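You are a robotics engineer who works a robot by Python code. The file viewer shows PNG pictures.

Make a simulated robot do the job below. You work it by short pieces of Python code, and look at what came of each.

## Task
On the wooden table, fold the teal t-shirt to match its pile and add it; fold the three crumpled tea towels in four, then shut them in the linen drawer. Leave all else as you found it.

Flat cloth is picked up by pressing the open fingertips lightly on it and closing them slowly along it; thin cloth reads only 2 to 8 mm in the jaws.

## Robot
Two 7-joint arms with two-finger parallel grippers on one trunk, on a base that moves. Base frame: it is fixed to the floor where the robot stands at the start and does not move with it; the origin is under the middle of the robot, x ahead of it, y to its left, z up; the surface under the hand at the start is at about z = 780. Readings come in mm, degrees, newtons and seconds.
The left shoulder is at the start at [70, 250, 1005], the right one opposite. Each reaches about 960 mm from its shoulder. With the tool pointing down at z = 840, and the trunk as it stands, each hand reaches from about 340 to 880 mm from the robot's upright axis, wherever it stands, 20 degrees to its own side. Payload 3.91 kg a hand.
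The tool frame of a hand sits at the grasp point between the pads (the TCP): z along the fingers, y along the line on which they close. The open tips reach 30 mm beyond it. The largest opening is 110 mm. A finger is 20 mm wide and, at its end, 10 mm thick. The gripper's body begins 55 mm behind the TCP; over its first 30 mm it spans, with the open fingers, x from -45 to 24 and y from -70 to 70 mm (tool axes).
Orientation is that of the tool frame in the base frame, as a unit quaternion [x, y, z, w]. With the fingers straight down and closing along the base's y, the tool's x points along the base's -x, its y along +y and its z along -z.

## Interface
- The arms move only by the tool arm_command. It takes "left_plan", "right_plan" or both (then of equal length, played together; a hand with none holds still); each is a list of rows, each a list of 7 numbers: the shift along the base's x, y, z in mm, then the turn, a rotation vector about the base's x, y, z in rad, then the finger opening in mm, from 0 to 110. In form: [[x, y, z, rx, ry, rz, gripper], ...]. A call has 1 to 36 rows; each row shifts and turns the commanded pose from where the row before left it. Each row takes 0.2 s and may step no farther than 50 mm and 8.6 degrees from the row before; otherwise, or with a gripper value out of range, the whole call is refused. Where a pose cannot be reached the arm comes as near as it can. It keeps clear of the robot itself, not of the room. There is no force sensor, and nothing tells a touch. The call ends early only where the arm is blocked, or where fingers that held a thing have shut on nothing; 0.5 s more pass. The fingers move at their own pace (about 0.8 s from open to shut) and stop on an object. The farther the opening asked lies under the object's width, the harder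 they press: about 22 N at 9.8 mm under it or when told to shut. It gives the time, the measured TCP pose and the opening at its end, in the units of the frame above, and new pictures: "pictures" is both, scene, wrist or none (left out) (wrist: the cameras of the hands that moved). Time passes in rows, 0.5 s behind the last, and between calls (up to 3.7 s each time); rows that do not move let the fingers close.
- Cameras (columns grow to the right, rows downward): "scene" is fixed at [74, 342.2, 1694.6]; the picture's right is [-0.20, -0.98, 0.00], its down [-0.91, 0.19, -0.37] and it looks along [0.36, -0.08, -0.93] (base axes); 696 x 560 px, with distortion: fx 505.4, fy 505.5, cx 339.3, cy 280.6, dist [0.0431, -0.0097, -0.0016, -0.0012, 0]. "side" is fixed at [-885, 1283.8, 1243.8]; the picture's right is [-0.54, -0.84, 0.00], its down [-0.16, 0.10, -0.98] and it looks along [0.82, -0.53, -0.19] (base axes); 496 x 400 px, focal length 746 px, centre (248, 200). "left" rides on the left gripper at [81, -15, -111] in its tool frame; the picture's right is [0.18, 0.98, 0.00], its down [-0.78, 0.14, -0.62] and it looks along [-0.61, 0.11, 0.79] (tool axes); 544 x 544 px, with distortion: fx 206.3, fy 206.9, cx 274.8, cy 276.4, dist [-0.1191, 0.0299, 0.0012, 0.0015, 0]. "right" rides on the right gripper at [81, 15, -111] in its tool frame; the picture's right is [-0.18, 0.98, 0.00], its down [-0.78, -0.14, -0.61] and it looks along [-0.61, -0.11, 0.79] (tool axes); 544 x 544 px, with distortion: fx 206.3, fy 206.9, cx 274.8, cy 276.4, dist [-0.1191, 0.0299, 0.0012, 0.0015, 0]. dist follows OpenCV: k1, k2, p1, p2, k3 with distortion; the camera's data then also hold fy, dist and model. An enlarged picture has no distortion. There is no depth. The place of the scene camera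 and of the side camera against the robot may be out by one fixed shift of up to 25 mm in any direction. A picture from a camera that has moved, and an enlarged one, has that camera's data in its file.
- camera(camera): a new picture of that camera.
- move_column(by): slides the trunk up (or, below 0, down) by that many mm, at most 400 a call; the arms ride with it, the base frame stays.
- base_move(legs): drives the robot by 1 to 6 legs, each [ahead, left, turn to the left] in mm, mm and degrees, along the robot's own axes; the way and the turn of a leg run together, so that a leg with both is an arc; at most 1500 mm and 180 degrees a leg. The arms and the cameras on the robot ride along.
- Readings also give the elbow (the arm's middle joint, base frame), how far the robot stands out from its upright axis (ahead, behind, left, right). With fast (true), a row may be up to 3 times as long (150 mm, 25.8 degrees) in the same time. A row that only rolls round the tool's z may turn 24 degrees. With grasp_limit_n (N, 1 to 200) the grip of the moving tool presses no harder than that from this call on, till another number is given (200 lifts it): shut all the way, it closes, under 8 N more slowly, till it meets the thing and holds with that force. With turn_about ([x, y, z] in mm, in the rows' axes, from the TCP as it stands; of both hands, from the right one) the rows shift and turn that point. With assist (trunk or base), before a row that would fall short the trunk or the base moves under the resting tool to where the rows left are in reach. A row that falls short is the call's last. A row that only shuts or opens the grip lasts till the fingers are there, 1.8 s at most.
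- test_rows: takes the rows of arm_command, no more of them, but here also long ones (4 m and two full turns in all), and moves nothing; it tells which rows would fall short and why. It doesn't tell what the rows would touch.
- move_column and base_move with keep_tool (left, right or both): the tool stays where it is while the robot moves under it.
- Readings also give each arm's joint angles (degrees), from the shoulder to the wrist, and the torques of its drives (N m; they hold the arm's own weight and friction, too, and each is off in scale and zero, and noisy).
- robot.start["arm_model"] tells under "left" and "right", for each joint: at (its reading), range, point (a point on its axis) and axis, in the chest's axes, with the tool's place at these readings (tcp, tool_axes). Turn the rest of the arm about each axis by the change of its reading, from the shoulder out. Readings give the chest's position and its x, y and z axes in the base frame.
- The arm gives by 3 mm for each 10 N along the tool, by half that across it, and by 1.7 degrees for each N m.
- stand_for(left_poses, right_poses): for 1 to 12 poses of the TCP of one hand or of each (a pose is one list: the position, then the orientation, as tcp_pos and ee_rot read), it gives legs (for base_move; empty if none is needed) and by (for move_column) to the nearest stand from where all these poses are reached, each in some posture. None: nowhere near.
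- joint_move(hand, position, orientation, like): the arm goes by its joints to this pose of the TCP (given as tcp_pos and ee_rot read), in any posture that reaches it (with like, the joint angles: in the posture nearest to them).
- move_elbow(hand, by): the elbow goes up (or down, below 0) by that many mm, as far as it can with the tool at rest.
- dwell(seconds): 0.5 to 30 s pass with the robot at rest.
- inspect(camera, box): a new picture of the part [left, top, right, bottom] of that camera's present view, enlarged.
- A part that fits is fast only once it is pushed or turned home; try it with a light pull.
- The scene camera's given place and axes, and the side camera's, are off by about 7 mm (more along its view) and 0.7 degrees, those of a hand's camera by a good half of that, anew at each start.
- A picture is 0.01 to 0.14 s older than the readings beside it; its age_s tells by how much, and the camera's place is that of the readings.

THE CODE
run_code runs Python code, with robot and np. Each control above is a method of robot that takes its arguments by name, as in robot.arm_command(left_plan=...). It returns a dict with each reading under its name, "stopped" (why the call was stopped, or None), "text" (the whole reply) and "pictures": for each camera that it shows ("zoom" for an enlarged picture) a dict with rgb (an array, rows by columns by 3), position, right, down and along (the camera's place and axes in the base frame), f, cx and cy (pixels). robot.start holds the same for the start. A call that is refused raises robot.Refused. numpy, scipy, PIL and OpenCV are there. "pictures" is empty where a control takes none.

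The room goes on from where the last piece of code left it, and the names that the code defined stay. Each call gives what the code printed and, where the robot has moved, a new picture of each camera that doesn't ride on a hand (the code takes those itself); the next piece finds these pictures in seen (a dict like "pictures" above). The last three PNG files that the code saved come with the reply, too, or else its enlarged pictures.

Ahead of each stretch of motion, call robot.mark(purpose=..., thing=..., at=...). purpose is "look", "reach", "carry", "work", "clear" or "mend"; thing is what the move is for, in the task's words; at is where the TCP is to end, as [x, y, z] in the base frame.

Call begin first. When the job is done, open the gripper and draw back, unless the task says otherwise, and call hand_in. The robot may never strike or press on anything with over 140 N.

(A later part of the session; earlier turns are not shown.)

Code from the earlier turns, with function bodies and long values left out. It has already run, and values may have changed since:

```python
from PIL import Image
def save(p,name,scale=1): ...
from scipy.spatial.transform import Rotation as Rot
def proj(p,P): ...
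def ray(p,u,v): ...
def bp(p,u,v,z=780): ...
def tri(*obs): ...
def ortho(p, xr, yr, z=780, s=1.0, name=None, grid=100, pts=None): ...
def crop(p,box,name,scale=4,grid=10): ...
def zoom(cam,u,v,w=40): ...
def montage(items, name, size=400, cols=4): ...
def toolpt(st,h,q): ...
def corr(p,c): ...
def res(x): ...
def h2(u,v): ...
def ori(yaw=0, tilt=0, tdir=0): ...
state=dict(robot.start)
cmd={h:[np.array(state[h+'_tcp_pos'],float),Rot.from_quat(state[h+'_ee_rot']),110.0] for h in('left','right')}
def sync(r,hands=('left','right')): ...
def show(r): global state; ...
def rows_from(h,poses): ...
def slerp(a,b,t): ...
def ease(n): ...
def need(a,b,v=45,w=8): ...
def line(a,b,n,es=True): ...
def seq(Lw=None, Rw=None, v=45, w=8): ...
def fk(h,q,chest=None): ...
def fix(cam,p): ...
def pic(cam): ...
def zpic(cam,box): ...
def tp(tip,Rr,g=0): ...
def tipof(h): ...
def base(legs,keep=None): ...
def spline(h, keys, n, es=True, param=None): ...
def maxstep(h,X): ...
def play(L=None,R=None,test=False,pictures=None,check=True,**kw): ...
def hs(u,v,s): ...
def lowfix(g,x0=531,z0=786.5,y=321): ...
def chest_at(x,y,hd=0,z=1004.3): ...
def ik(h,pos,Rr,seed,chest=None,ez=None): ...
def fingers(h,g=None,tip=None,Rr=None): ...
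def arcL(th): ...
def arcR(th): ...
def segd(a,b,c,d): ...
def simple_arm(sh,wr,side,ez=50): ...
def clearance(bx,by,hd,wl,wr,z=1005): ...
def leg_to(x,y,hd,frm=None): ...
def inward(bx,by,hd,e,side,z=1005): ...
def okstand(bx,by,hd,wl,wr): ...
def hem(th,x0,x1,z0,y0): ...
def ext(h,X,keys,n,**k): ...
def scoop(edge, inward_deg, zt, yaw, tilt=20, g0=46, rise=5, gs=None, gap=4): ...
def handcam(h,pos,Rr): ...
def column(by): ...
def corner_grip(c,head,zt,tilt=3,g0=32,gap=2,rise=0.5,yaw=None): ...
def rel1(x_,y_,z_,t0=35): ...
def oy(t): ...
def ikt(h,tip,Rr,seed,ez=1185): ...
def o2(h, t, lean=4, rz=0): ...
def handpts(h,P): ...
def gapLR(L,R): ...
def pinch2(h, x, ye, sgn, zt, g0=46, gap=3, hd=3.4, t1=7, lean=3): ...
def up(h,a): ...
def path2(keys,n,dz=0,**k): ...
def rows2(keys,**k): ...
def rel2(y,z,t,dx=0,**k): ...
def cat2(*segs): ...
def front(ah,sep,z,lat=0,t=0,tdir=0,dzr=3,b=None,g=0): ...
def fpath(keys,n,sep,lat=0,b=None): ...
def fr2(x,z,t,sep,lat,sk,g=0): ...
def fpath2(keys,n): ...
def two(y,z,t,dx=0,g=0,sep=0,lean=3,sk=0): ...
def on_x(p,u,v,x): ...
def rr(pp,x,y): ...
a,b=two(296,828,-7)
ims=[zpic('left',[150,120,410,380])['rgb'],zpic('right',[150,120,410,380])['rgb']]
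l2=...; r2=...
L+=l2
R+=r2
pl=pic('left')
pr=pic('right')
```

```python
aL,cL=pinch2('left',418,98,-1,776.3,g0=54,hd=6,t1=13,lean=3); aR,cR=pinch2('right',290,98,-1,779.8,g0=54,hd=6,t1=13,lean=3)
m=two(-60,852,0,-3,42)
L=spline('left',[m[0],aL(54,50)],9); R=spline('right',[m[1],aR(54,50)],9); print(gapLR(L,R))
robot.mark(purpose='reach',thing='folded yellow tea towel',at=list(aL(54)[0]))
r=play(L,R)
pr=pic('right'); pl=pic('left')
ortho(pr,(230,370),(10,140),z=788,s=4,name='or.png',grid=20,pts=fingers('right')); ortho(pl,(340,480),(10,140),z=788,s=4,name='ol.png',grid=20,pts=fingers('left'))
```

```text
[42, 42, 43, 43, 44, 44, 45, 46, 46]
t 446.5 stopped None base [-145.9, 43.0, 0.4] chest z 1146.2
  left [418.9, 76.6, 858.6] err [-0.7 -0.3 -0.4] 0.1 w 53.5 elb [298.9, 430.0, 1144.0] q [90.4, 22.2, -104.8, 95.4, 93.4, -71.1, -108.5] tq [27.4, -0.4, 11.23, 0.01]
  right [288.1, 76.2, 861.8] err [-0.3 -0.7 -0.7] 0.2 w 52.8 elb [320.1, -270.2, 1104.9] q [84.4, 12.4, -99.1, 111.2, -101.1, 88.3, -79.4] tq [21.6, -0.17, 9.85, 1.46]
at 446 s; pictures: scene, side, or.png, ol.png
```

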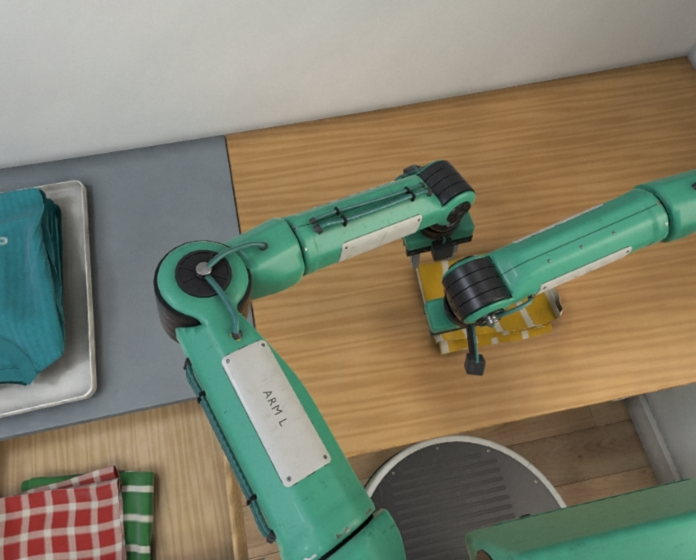

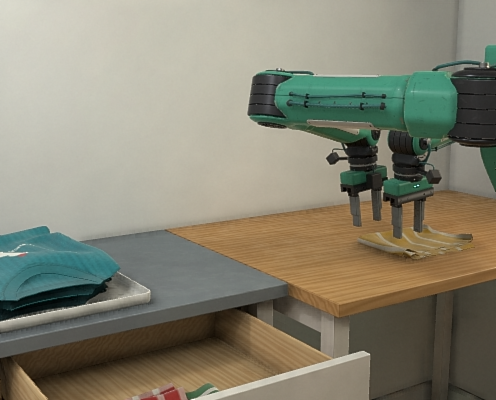

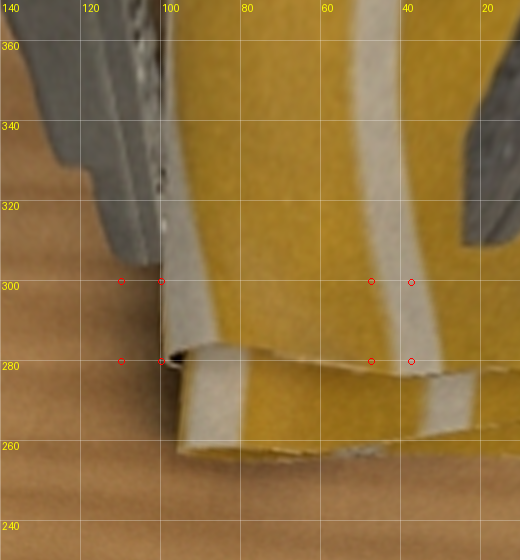

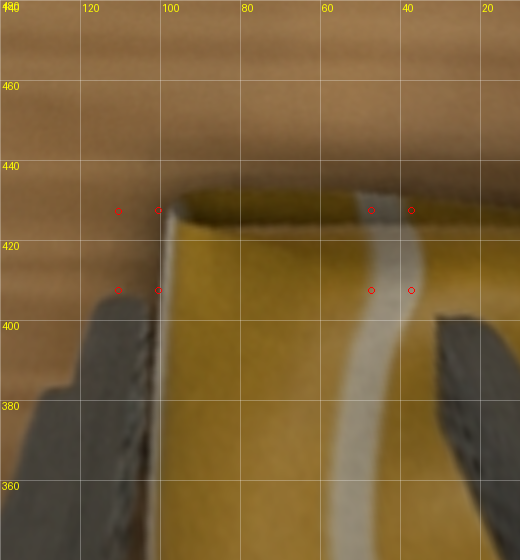

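```python
aL,cL=pinch2('left',417,100,-1,776.3,g0=54,hd=6,t1=13,lean=3); aR,cR=pinch2('right',290,100,-1,779.8,g0=54,hd=6,t1=13,lean=3)
L=line(cmd['left'],aL(54,8),4)+[aL(54,2),aL(54)]; R=line(cmd['right'],aR(54,8),4)+[aR(54,2),aR(54)]
r=play(L+cL,R+cR)
ims=[zpic('left',[180,150,380,350])['rgb'],zpic('right',[180,150,380,350])['rgb']]
Image.fromarray(np.hstack(ims)).save('lr.png'); save(zpic('side',[350,190,460,275]),'z.png')
```

```text
t 454.2 stopped None base [-145.9, 42.9, 0.4] chest z 1146.5
  left [417.9, 65.6, 811.1] err [-0.6  0.3  2.8] 0.5 w 7.7 elb [292.9, 438.9, 1104.0] q [84.2, 23.6, -104.6, 93.9, 91.1, -61.9, -111.2] tq [23.88, -0.29, 8.7, 0.3]
  right [288.2, 67.6, 815.4] err [-0.3  2.3  3.6] 0.5 w 12.5 elb [320.0, -250.0, 1085.9] q [81.9, 9.5, -104.3, 106.8, -103.0, 90.4, -79.4] tq [18.33, 2.29, 4.21, 0.41]
at 454 s; pictures: scene, side, lr.png, z.png
```

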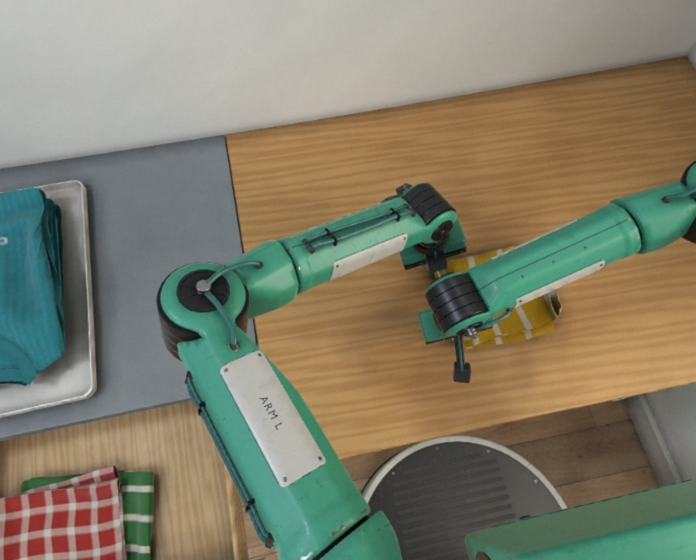

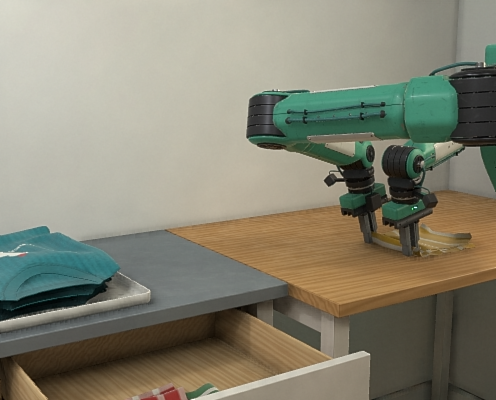

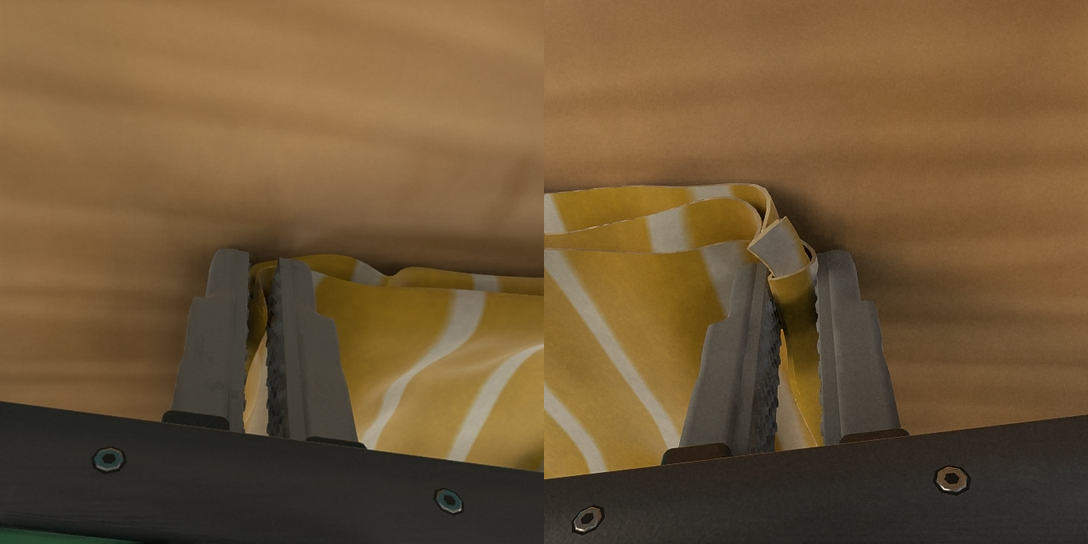

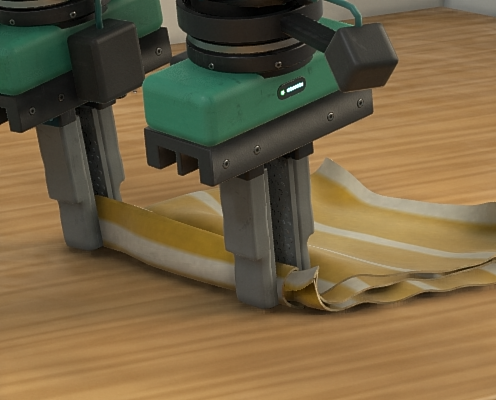

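```python
XL,XR=417,290
L,R=path2([(45,850,-8),(-15,950,-3),(-58,1030,0)],11); print(maxstep('left',L))
robot.mark(purpose='carry',thing='folded yellow tea towel to the linen drawer',at=list(L[-1][0]))
r=play(L,R)
zs=zpic('side',[330,70,496,280]); save(zs,'z.png',1.4)
Image.fromarray(np.hstack([zpic('left',[170,100,390,320])['rgb'],zpic('right',[170,100,390,320])['rgb']])).save('lr.png')
```

```text
(np.float64(28.9), np.float64(1.9))
t 457.3 stopped None base [-145.9, 42.9, 0.4] chest z 1146.4
  left [418.6, -59.4, 1059.8] err [ 0.  -1.4 -0.2] 0.1 w 3.4 elb [309.1, 294.0, 1251.9] q [105.5, 2.5, -94.6, 78.8, 108.6, -89.9, -105.1] tq [27.74, 2.15, 10.85, -2.23]
  right [288.4, -60.8, 1062.6] err [-0.  -2.8 -0.4] 0.3 w 11.5 elb [255.0, -427.0, 1209.0] q [100.4, 36.7, -82.5, 125.2, -78.7, 96.2, -90.1] tq [19.76, 0.84, 9.23, -1.92]
at 458 s; pictures: scene, side, z.png, lr.png
```

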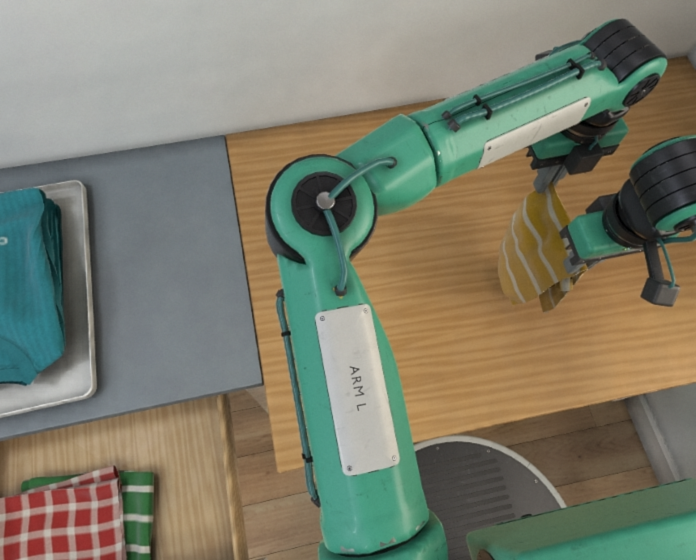

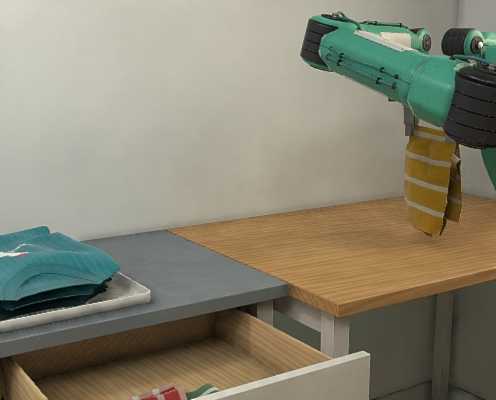

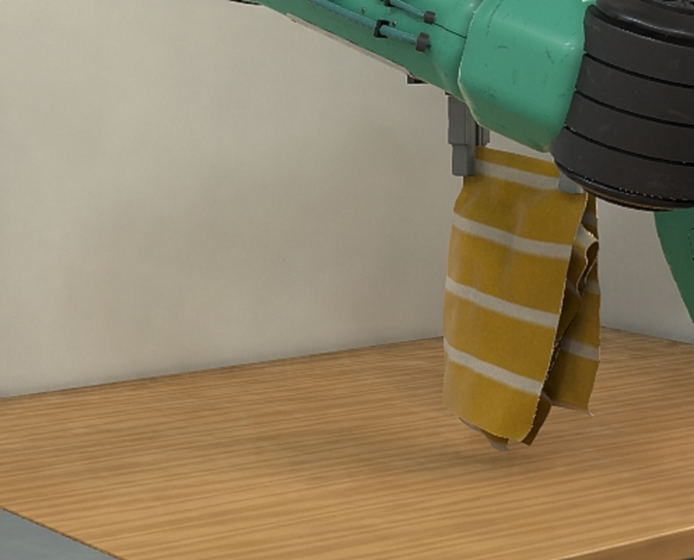

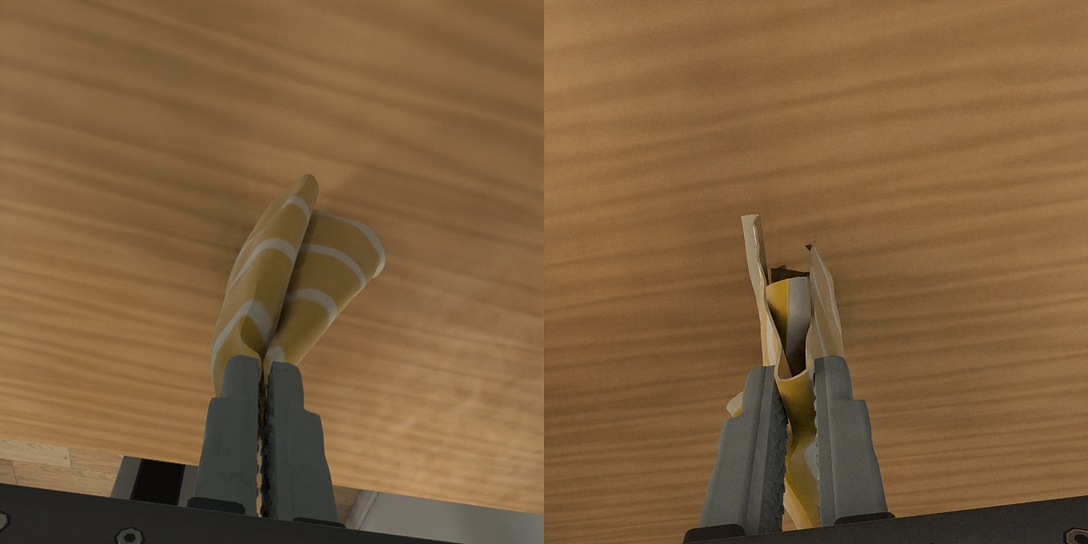

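```python
z2=zpic('side',[385,110,485,245]); save(z2,'z.png',1.8)
z3=zpic('scene',[480,170,610,320]); save(z3,'zc.png',1.4)
z4=zpic('right',[230,170,320,280]); save(z4,'zr.png',1.4)
```

```text
at 460 s; pictures: z.png, zc.png, zr.png
```

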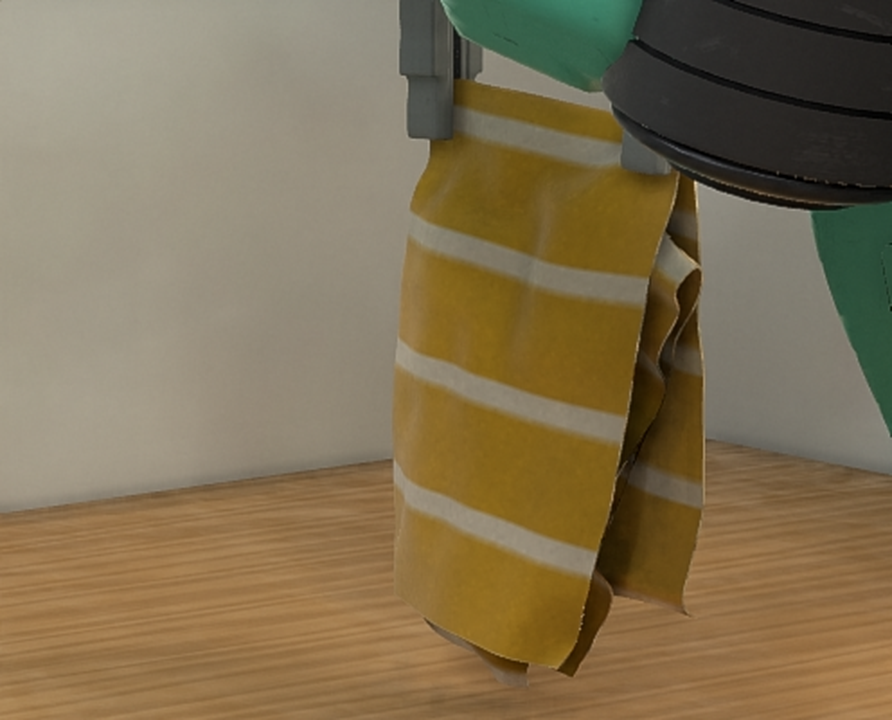

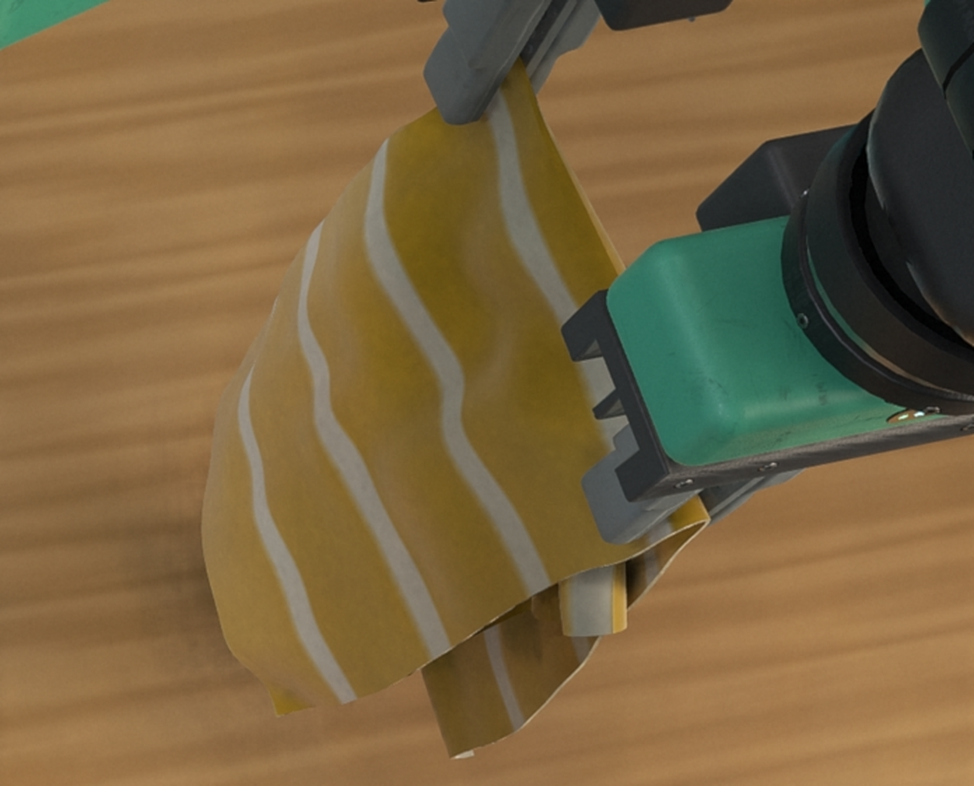

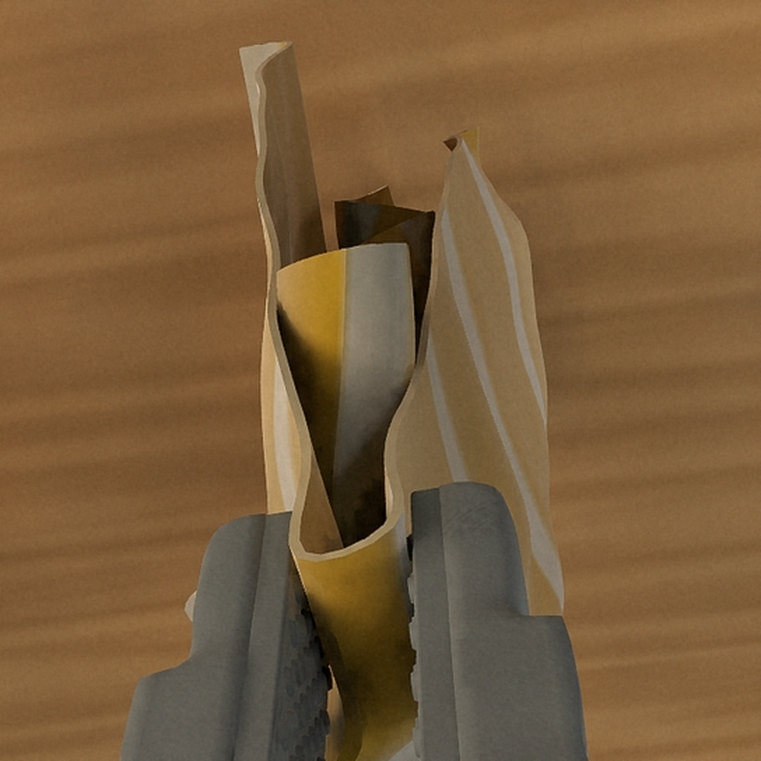

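```python
a=tp([415,-58,1068],o2('left',0,3),0); b=tp([298,-58,1020],o2('right',0,6),0)
print(gapLR([a],[b]))
robot.mark(purpose='mend',thing='yellow tea towel: nest its slipped inner fold again',at=list(a[0]))
r=play(line(cmd['left'],a,4),line(cmd['right'],b,4))
z2=zpic('side',[385,100,485,245]); save(z2,'z.png',1.8)
z4=zpic('right',[230,170,320,280]); save(z4,'zr.png',1.2)
z3=zpic('scene',[480,170,610,320]); save(z3,'zc.png',1.2)
```

```text
[47]
t 460.9 stopped None base [-145.9, 42.9, 0.4] chest z 1147.4
  left [416.6, -58.6, 1097.2] err [ 0.  -0.6 -0.8] 0.1 w 3.4 elb [302.9, 293.0, 1272.1] q [108.2, 2.4, -93.0, 77.5, 110.9, -92.5, -105.5] tq [29.17, 3.1, 11.32, -2.91]
  right [295.9, -59.8, 1049.1] err [ 1.  -1.8 -0.7] 0.2 w 11.5 elb [256.0, -427.1, 1204.0] q [99.4, 36.8, -83.9, 126.2, -83.4, 95.0, -89.7] tq [19.51, -0.01, 7.93, -1.62]
at 462 s; pictures: scene, side, z.png, zr.png, zc.png
```

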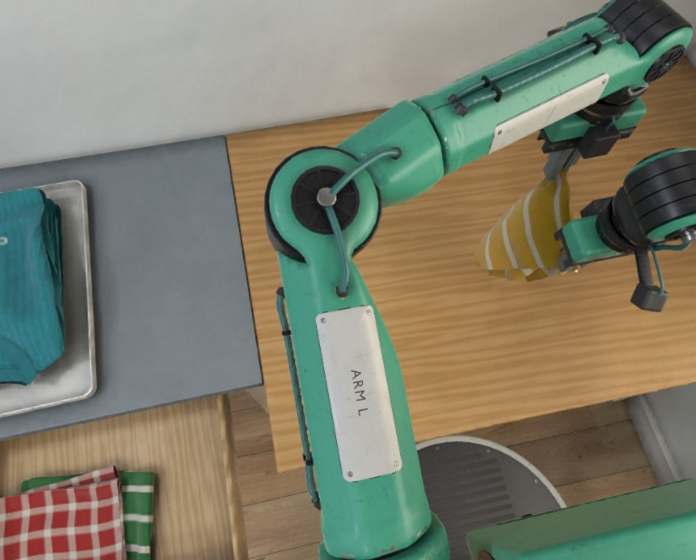

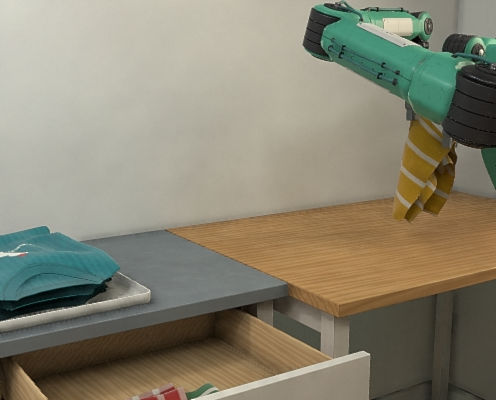

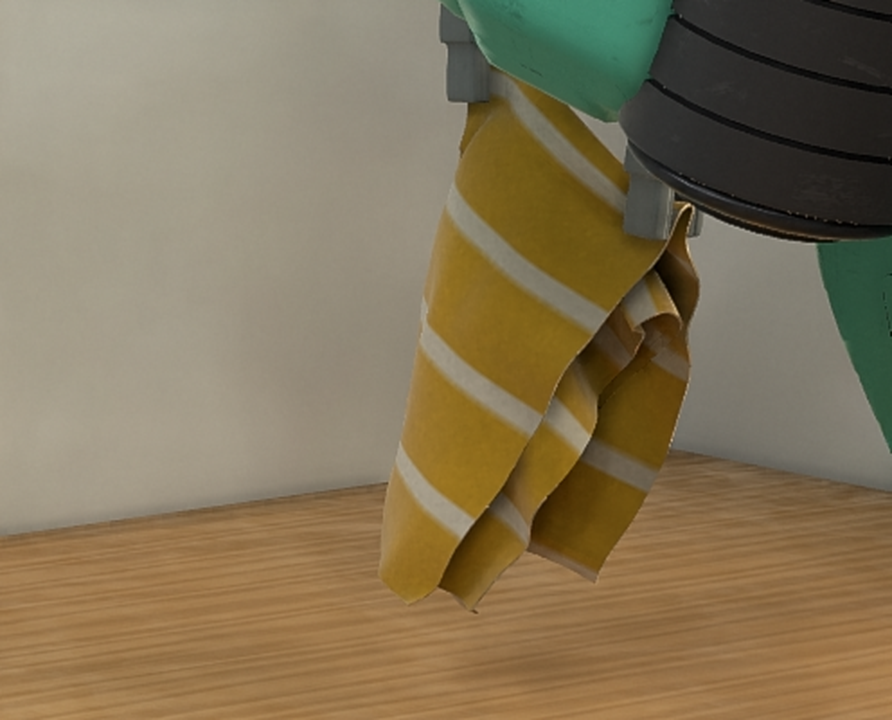

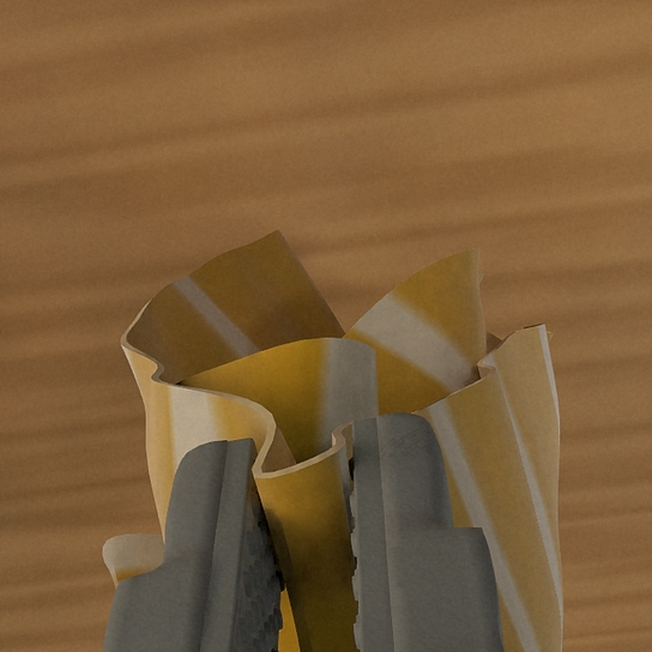

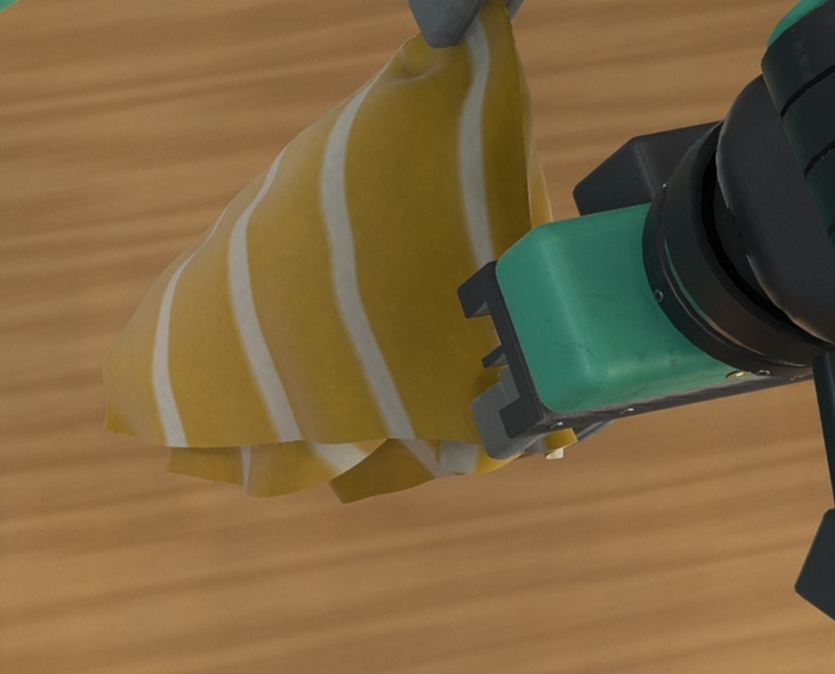

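```python
L,R=cat2(([(-60,1032,0)],4),([(-50,1010,0),(-18,992,0),(30,955,-2),(95,892,-6),(148,832,-10),(170,797,-13)],15))
print(maxstep('left',L))
robot.mark(purpose='mend',thing='yellow tea towel: lay it down to take the slipped inner fold',at=list(L[-1][0]))
r=play(L,R)
pl=pic('left'); pr=pic('right')
ortho(pl,(230,470),(-100,220),z=788,s=2.6,name='ol.png',grid=20); ortho(pr,(230,470),(-100,220),z=788,s=2.6,name='or.png',grid=20,pts=fingers('right'))
save(zpic('side',[320,190,460,290]),'z.png',1.6)
```

```text
(np.float64(25.3), np.float64(1.7))
t 466.6 stopped None base [-145.9, 42.9, 0.4] chest z 1146.8
  left [418.5, 176.5, 825.9] err [-0.  -0.2 -0.3] 0.3 w 3.4 elb [248.0, 525.7, 1119.0] q [85.9, 37.7, -104.5, 100.2, 92.8, -64.0, -119.8] tq [25.84, 0.12, 11.59, 0.87]
  right [288.3, 176.3, 828.7] err [-0.2 -0.4 -0.5] 0.1 w 11.5 elb [319.1, -141.0, 1098.0] q [83.6, -6.2, -103.5, 92.0, -97.8, 90.7, -79.4] tq [22.94, -0.59, 10.58, 0.66]
at 467 s; pictures: scene, side, ol.png, or.png, z.png
```

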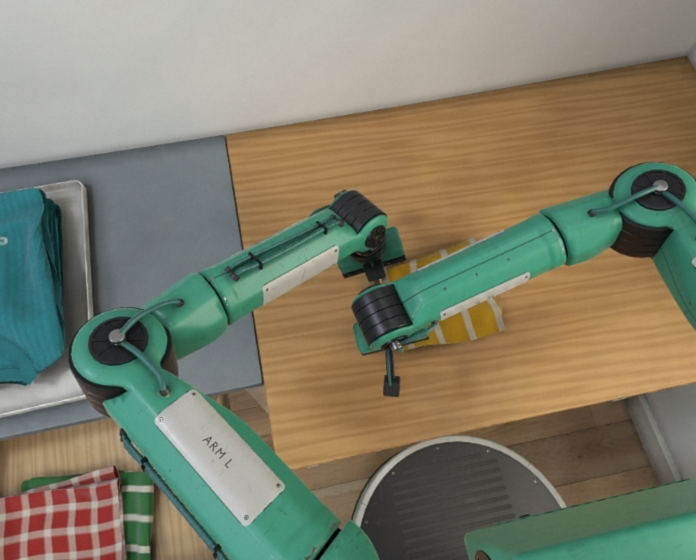

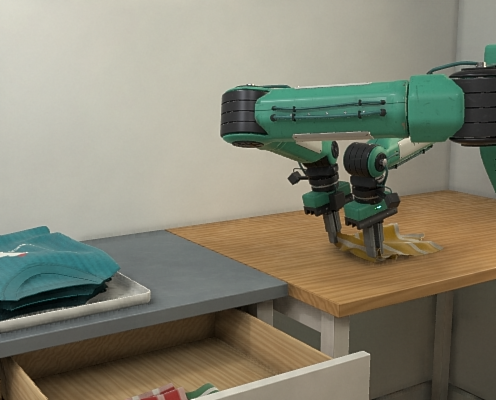

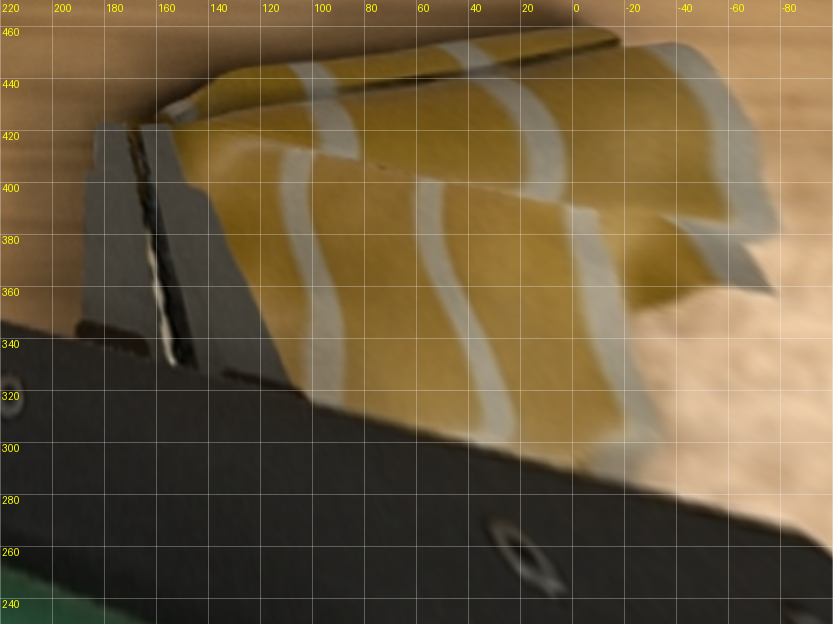

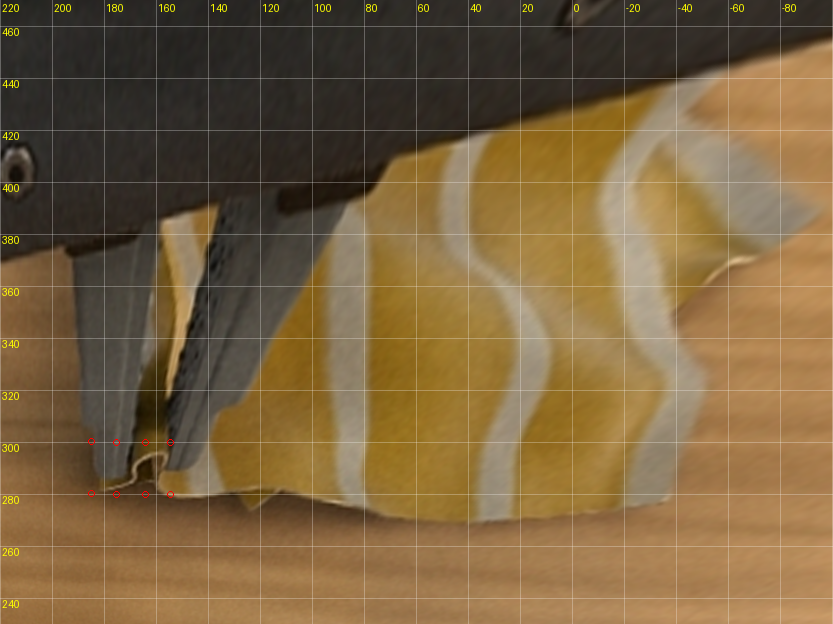

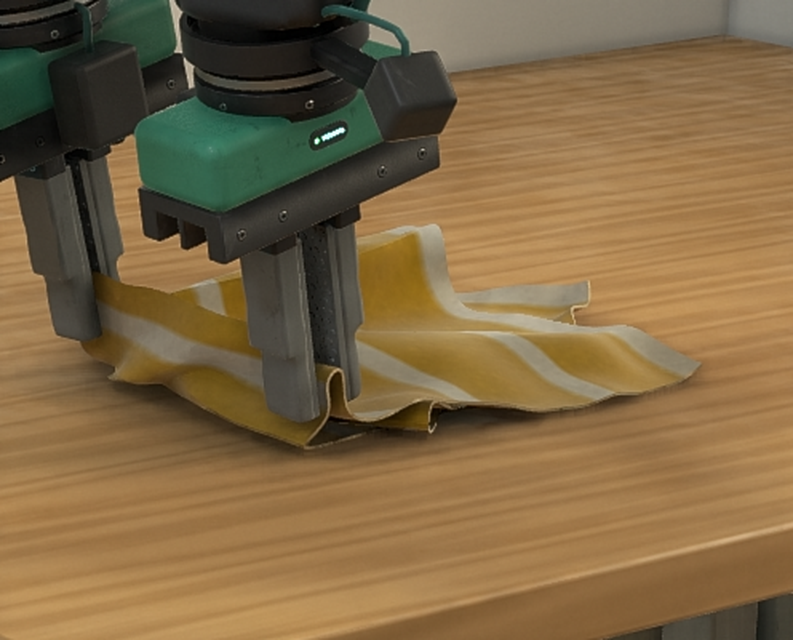

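```python
L,R=rows2([(171,796,-13,0,20),(176,798,-10,0,34),(183,808,-6,0,34)])
sv=dict(cmd); cmd['left']=list(L[-1]); cmd['right']=list(R[-1])
a=two(160,865,0,0,34); b=(tp([408,-62,862],o2('left',2,5),34),tp([286,-28,852],o2('right',2,4),34))
L+=spline('left',[a[0],b[0]],10); R+=spline('right',[a[1],b[1]],10); cmd.update(sv); print(maxstep('left',L),gapLR(L,R))
robot.mark(purpose='mend',thing='yellow tea towel: take it by the two corners of its end',at=list(L[-1][0]))
r=play(L,R)
pl=pic('left'); pr=pic('right')
ortho(pl,(240,480),(-130,60),z=783,s=3.5,name='ol.png',grid=20,pts=fingers('left')); ortho(pr,(240,480),(-130,60),z=783,s=3.5,name='or.png',grid=20,pts=fingers('right'))
zs=zpic('side',[350,195,460,280]); save(zs,'z.png',1.7)
```

```text
(np.float64(42.2), np.float64(4.0)) [44, 45, 45, 45, 46, 47, 47, 48, 49, 51, 53, 56, 58]
t 470.4 stopped None base [-145.9, 42.9, 0.4] chest z 1146.4
  left [410.5, -64.2, 891.7] err [-0.1 -1.2 -0.2] 0.2 w 34.3 elb [323.0, 278.9, 1159.0] q [92.4, 0.3, -102.8, 78.8, 99.1, -80.9, -103.7] tq [28.39, 0.3, 11.17, -1.15]
  right [283.6, -31.2, 881.6] err [-0.3 -2.2 -0.3] 0.3 w 34.3 elb [274.0, -405.1, 1122.2] q [86.4, 32.9, -99.0, 126.1, -103.5, 81.2, -85.3] tq [20.85, 0.92, 9.54, 1.31]
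at 470 s; pictures: scene, side, ol.png, or.png, z.png
```

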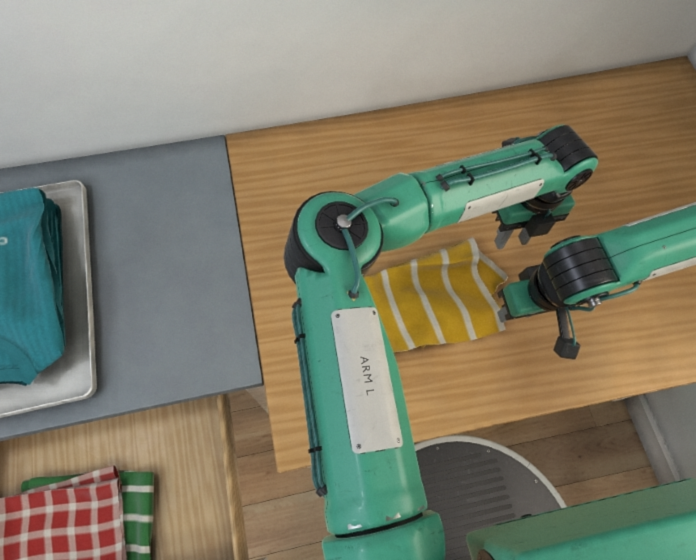

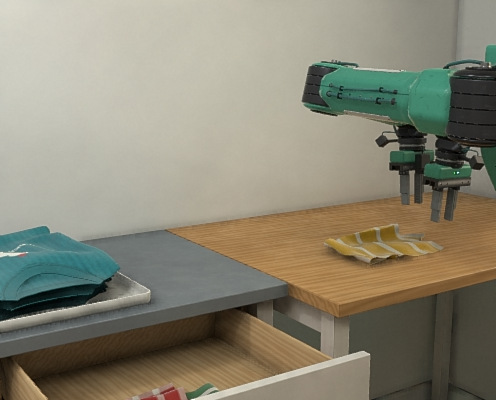

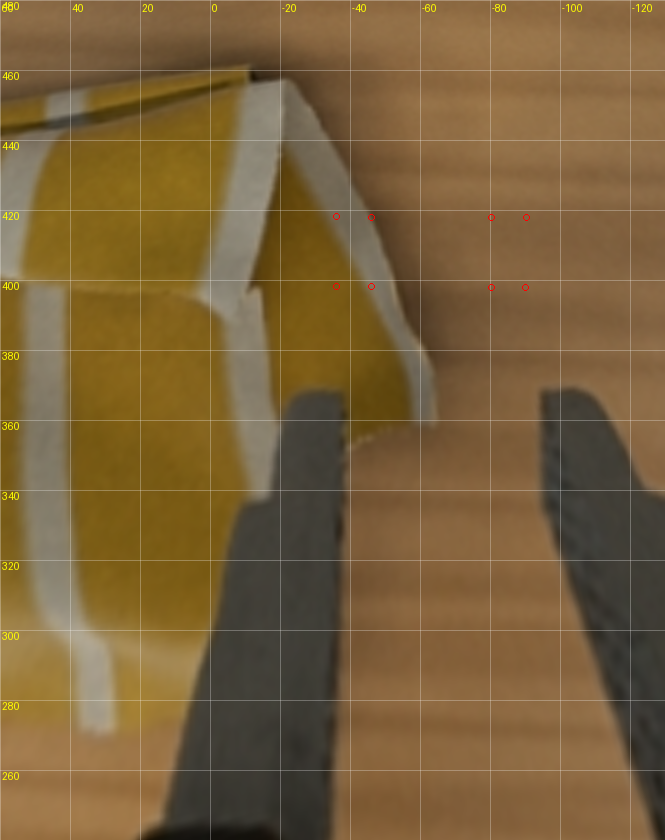

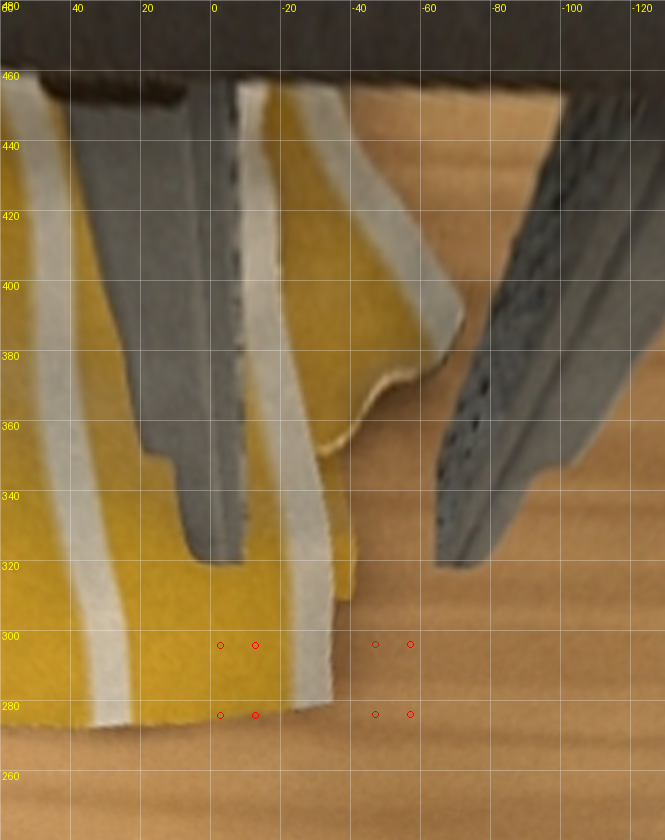

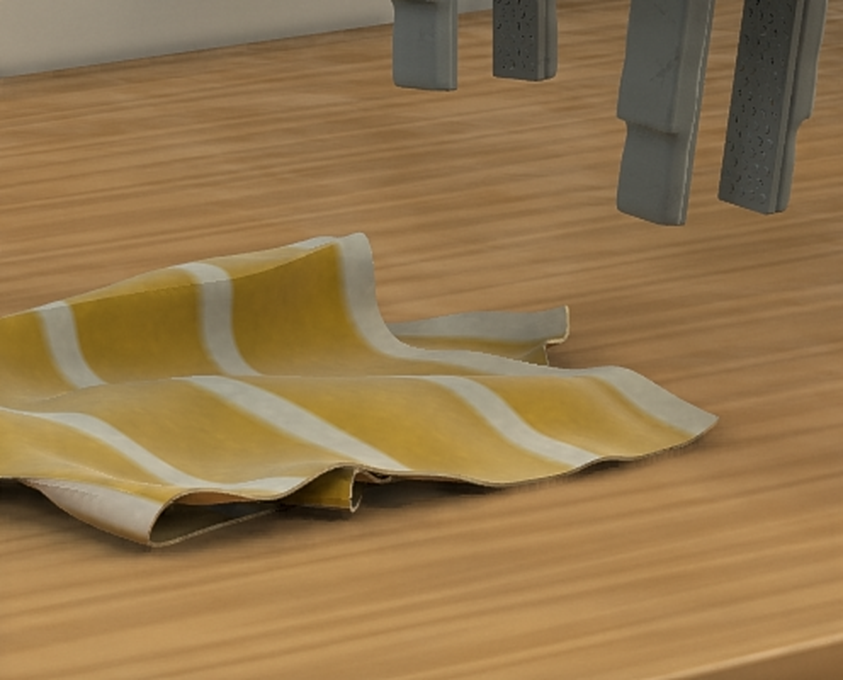

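```python
aR,cR=corner_grip((288.5,-34.5),90,779.8,tilt=2.4,g0=34,yaw=0)
R=line(cmd['right'],aR(34,7),4)+[aR(34,2),aR(34)]
print(gapLR([cmd['left']]*len(R),R))
robot.mark(purpose='mend',thing='yellow tea towel (near corner of its end)',at=list(aR(34)[0]))
r=play(None,R+cR)
zr=zpic('right',[180,150,380,350])
if state['right_gripper_width']>1.2:
    r=play(None,line(cmd['right'],tp([250,-5,815],o2('right',2,2),0),4))
pl=pic('left'); pr=pic('right')
ortho(pl,(300,480),(-130,30),z=783,s=4,name='ol.png',grid=20,pts=fingers('left'))
zs=zpic('side',[350,195,460,280]); save(zs,'z.png',1.7)
Image.fromarray(np.hstack([zr['rgb'],zpic('right',[150,150,400,400])['rgb']])).save('lr.png')
```

```text
[58, 56, 63, 69, 73, 75]
t 473.1 stopped None base [-145.9, 42.9, 0.4] chest z 1146.4
  left [410.5, -63.9, 891.9] err [-0.1 -0.9  0. ] 0.2 w 34.3 elb [323.0, 278.9, 1159.0] q [92.4, 0.3, -102.8, 78.7, 99.1, -80.9, -103.8] tq [27.84, 0.06, 11.24, -0.95]
  right [288.7, -12.0, 813.3] err [ 0.2 -2.4  2.9] 0.4 w 2.2 elb [279.0, -383.1, 1077.1] q [79.5, 29.4, -102.0, 118.7, -107.1, 77.0, -87.5] tq [17.42, 0.74, 6.47, 0.99]
t 474.9 stopped None base [-145.9, 42.9, 0.4] chest z 1147.0
  left [410.8, -63.7, 891.8] err [ 0.2 -0.7 -0.1] 0.2 w 34.3 elb [322.9, 279.2, 1160.0] q [92.4, 0.3, -102.8, 78.8, 99.1, -80.9, -103.7] tq [28.34, 0.53, 11.2, -0.86]
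  right [249.3, -7.2, 844.9] err [ 0.3 -1.2 -0.1] 0.2 w 2.2 elb [286.1, -375.9, 1094.0] q [82.1, 28.3, -101.7, 126.5, -107.6, 80.4, -79.0] tq [19.98, -0.04, 9.15, 1.81]
at 475 s; pictures: scene, side, ol.png, z.png, lr.png
```

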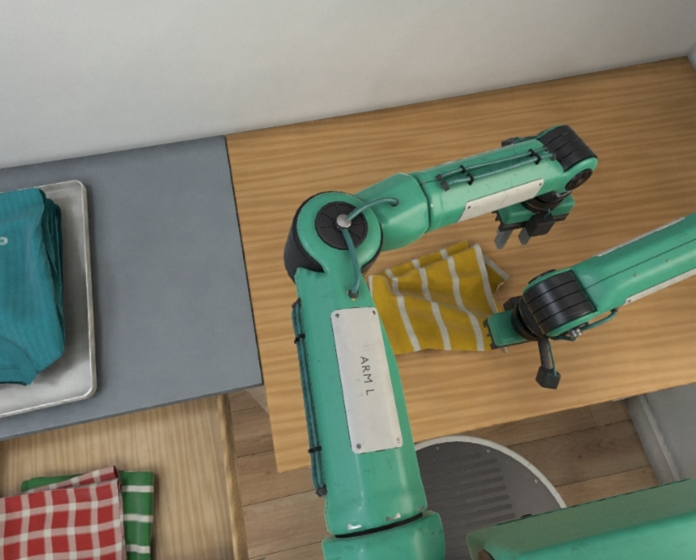

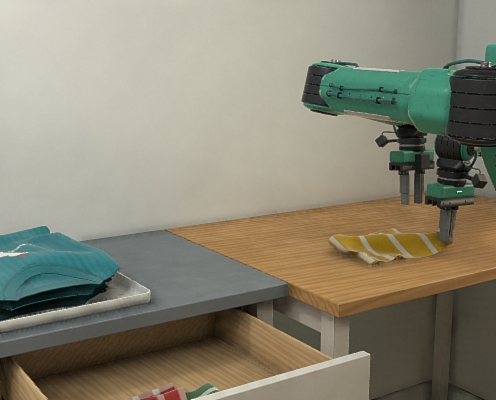

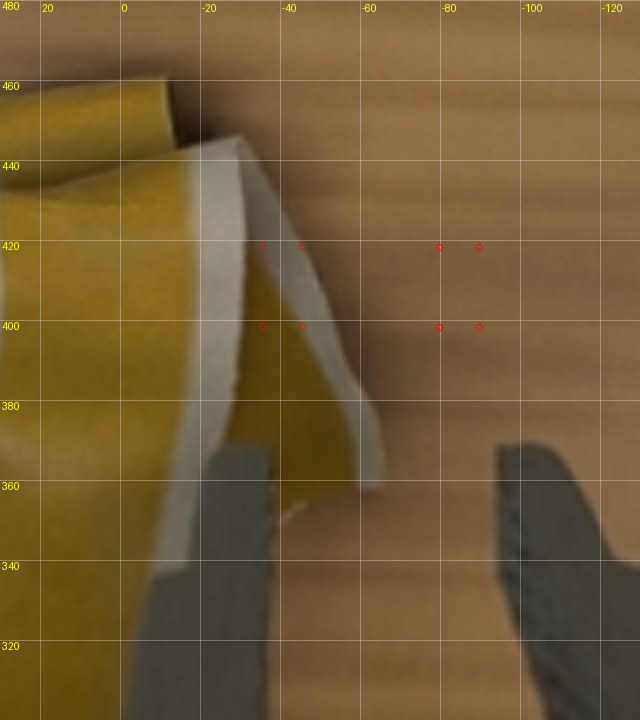

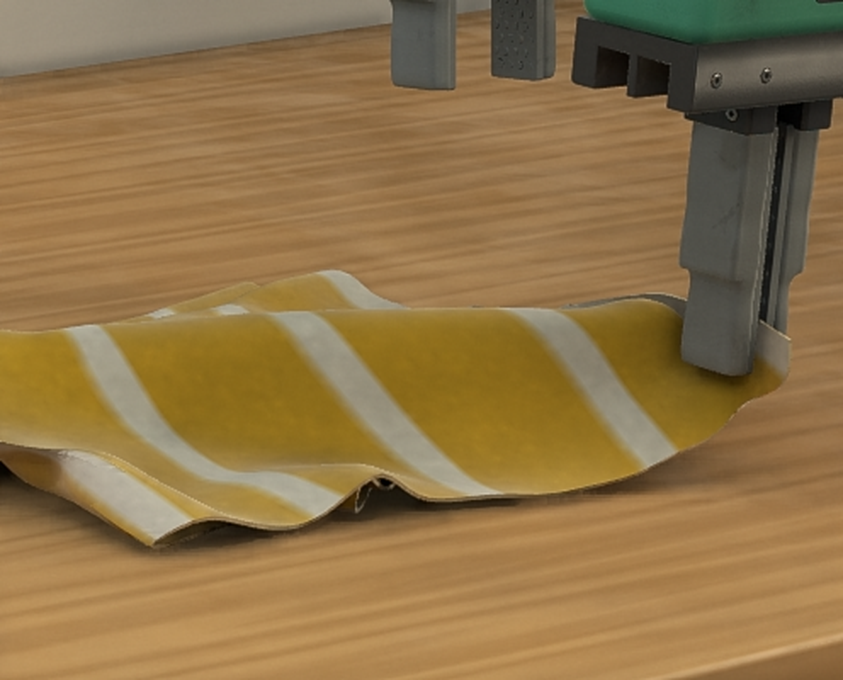

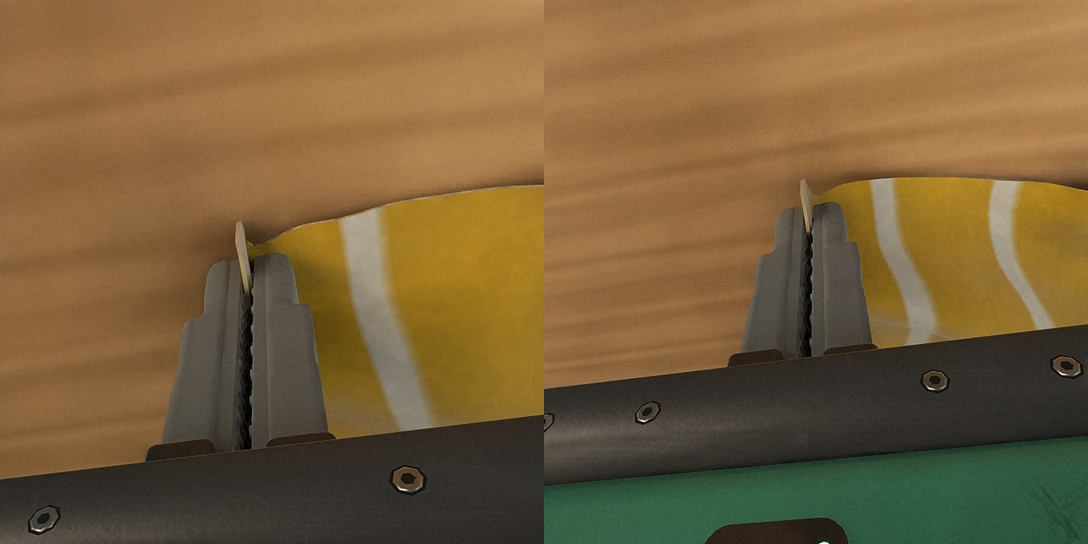

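```python
oq=Rot.from_euler('y',2,degrees=True)*ori(-164)
L=spline('left',[tp([386,-60,830],oq,26),tp([383,-59,783],oq,24)],7)
L+=[tp([383,-59,783],oq,14),tp([383,-59,783],oq,0),tp([383,-59,783],oq,0)]
print(gapLR(L,[cmd['right']]*len(L)))
robot.mark(purpose='mend',thing='yellow tea towel (far corner of its end)',at=list(L[-1][0]))
r=play(L)
save(zpic('left',[180,150,380,350]),'zl.png'); save(zpic('scene',[430,190,560,300]),'zc.png')
```

```text
[77, 62, 49, 40, 34, 35, 33, 33, 33, 33]
t 477.6 stopped None base [-145.9, 42.9, 0.4] chest z 1144.4
  left [384.4, -59.6, 813.3] err [ 0.4 -0.6  0.3] 0.3 w 1.9 elb [321.8, 287.1, 1122.0] q [87.6, 1.3, -108.0, 83.9, 91.5, -72.1, -82.2] tq [27.44, -0.76, 10.98, -0.29]
  right [249.2, -6.4, 844.7] err [ 0.2 -0.4 -0.3] 0.2 w 2.2 elb [286.2, -375.9, 1092.1] q [82.3, 28.2, -101.5, 126.6, -107.2, 80.5, -78.9] tq [20.39, 0.89, 9.02, 2.01]
at 478 s; pictures: scene, side, zl.png, zc.png
```

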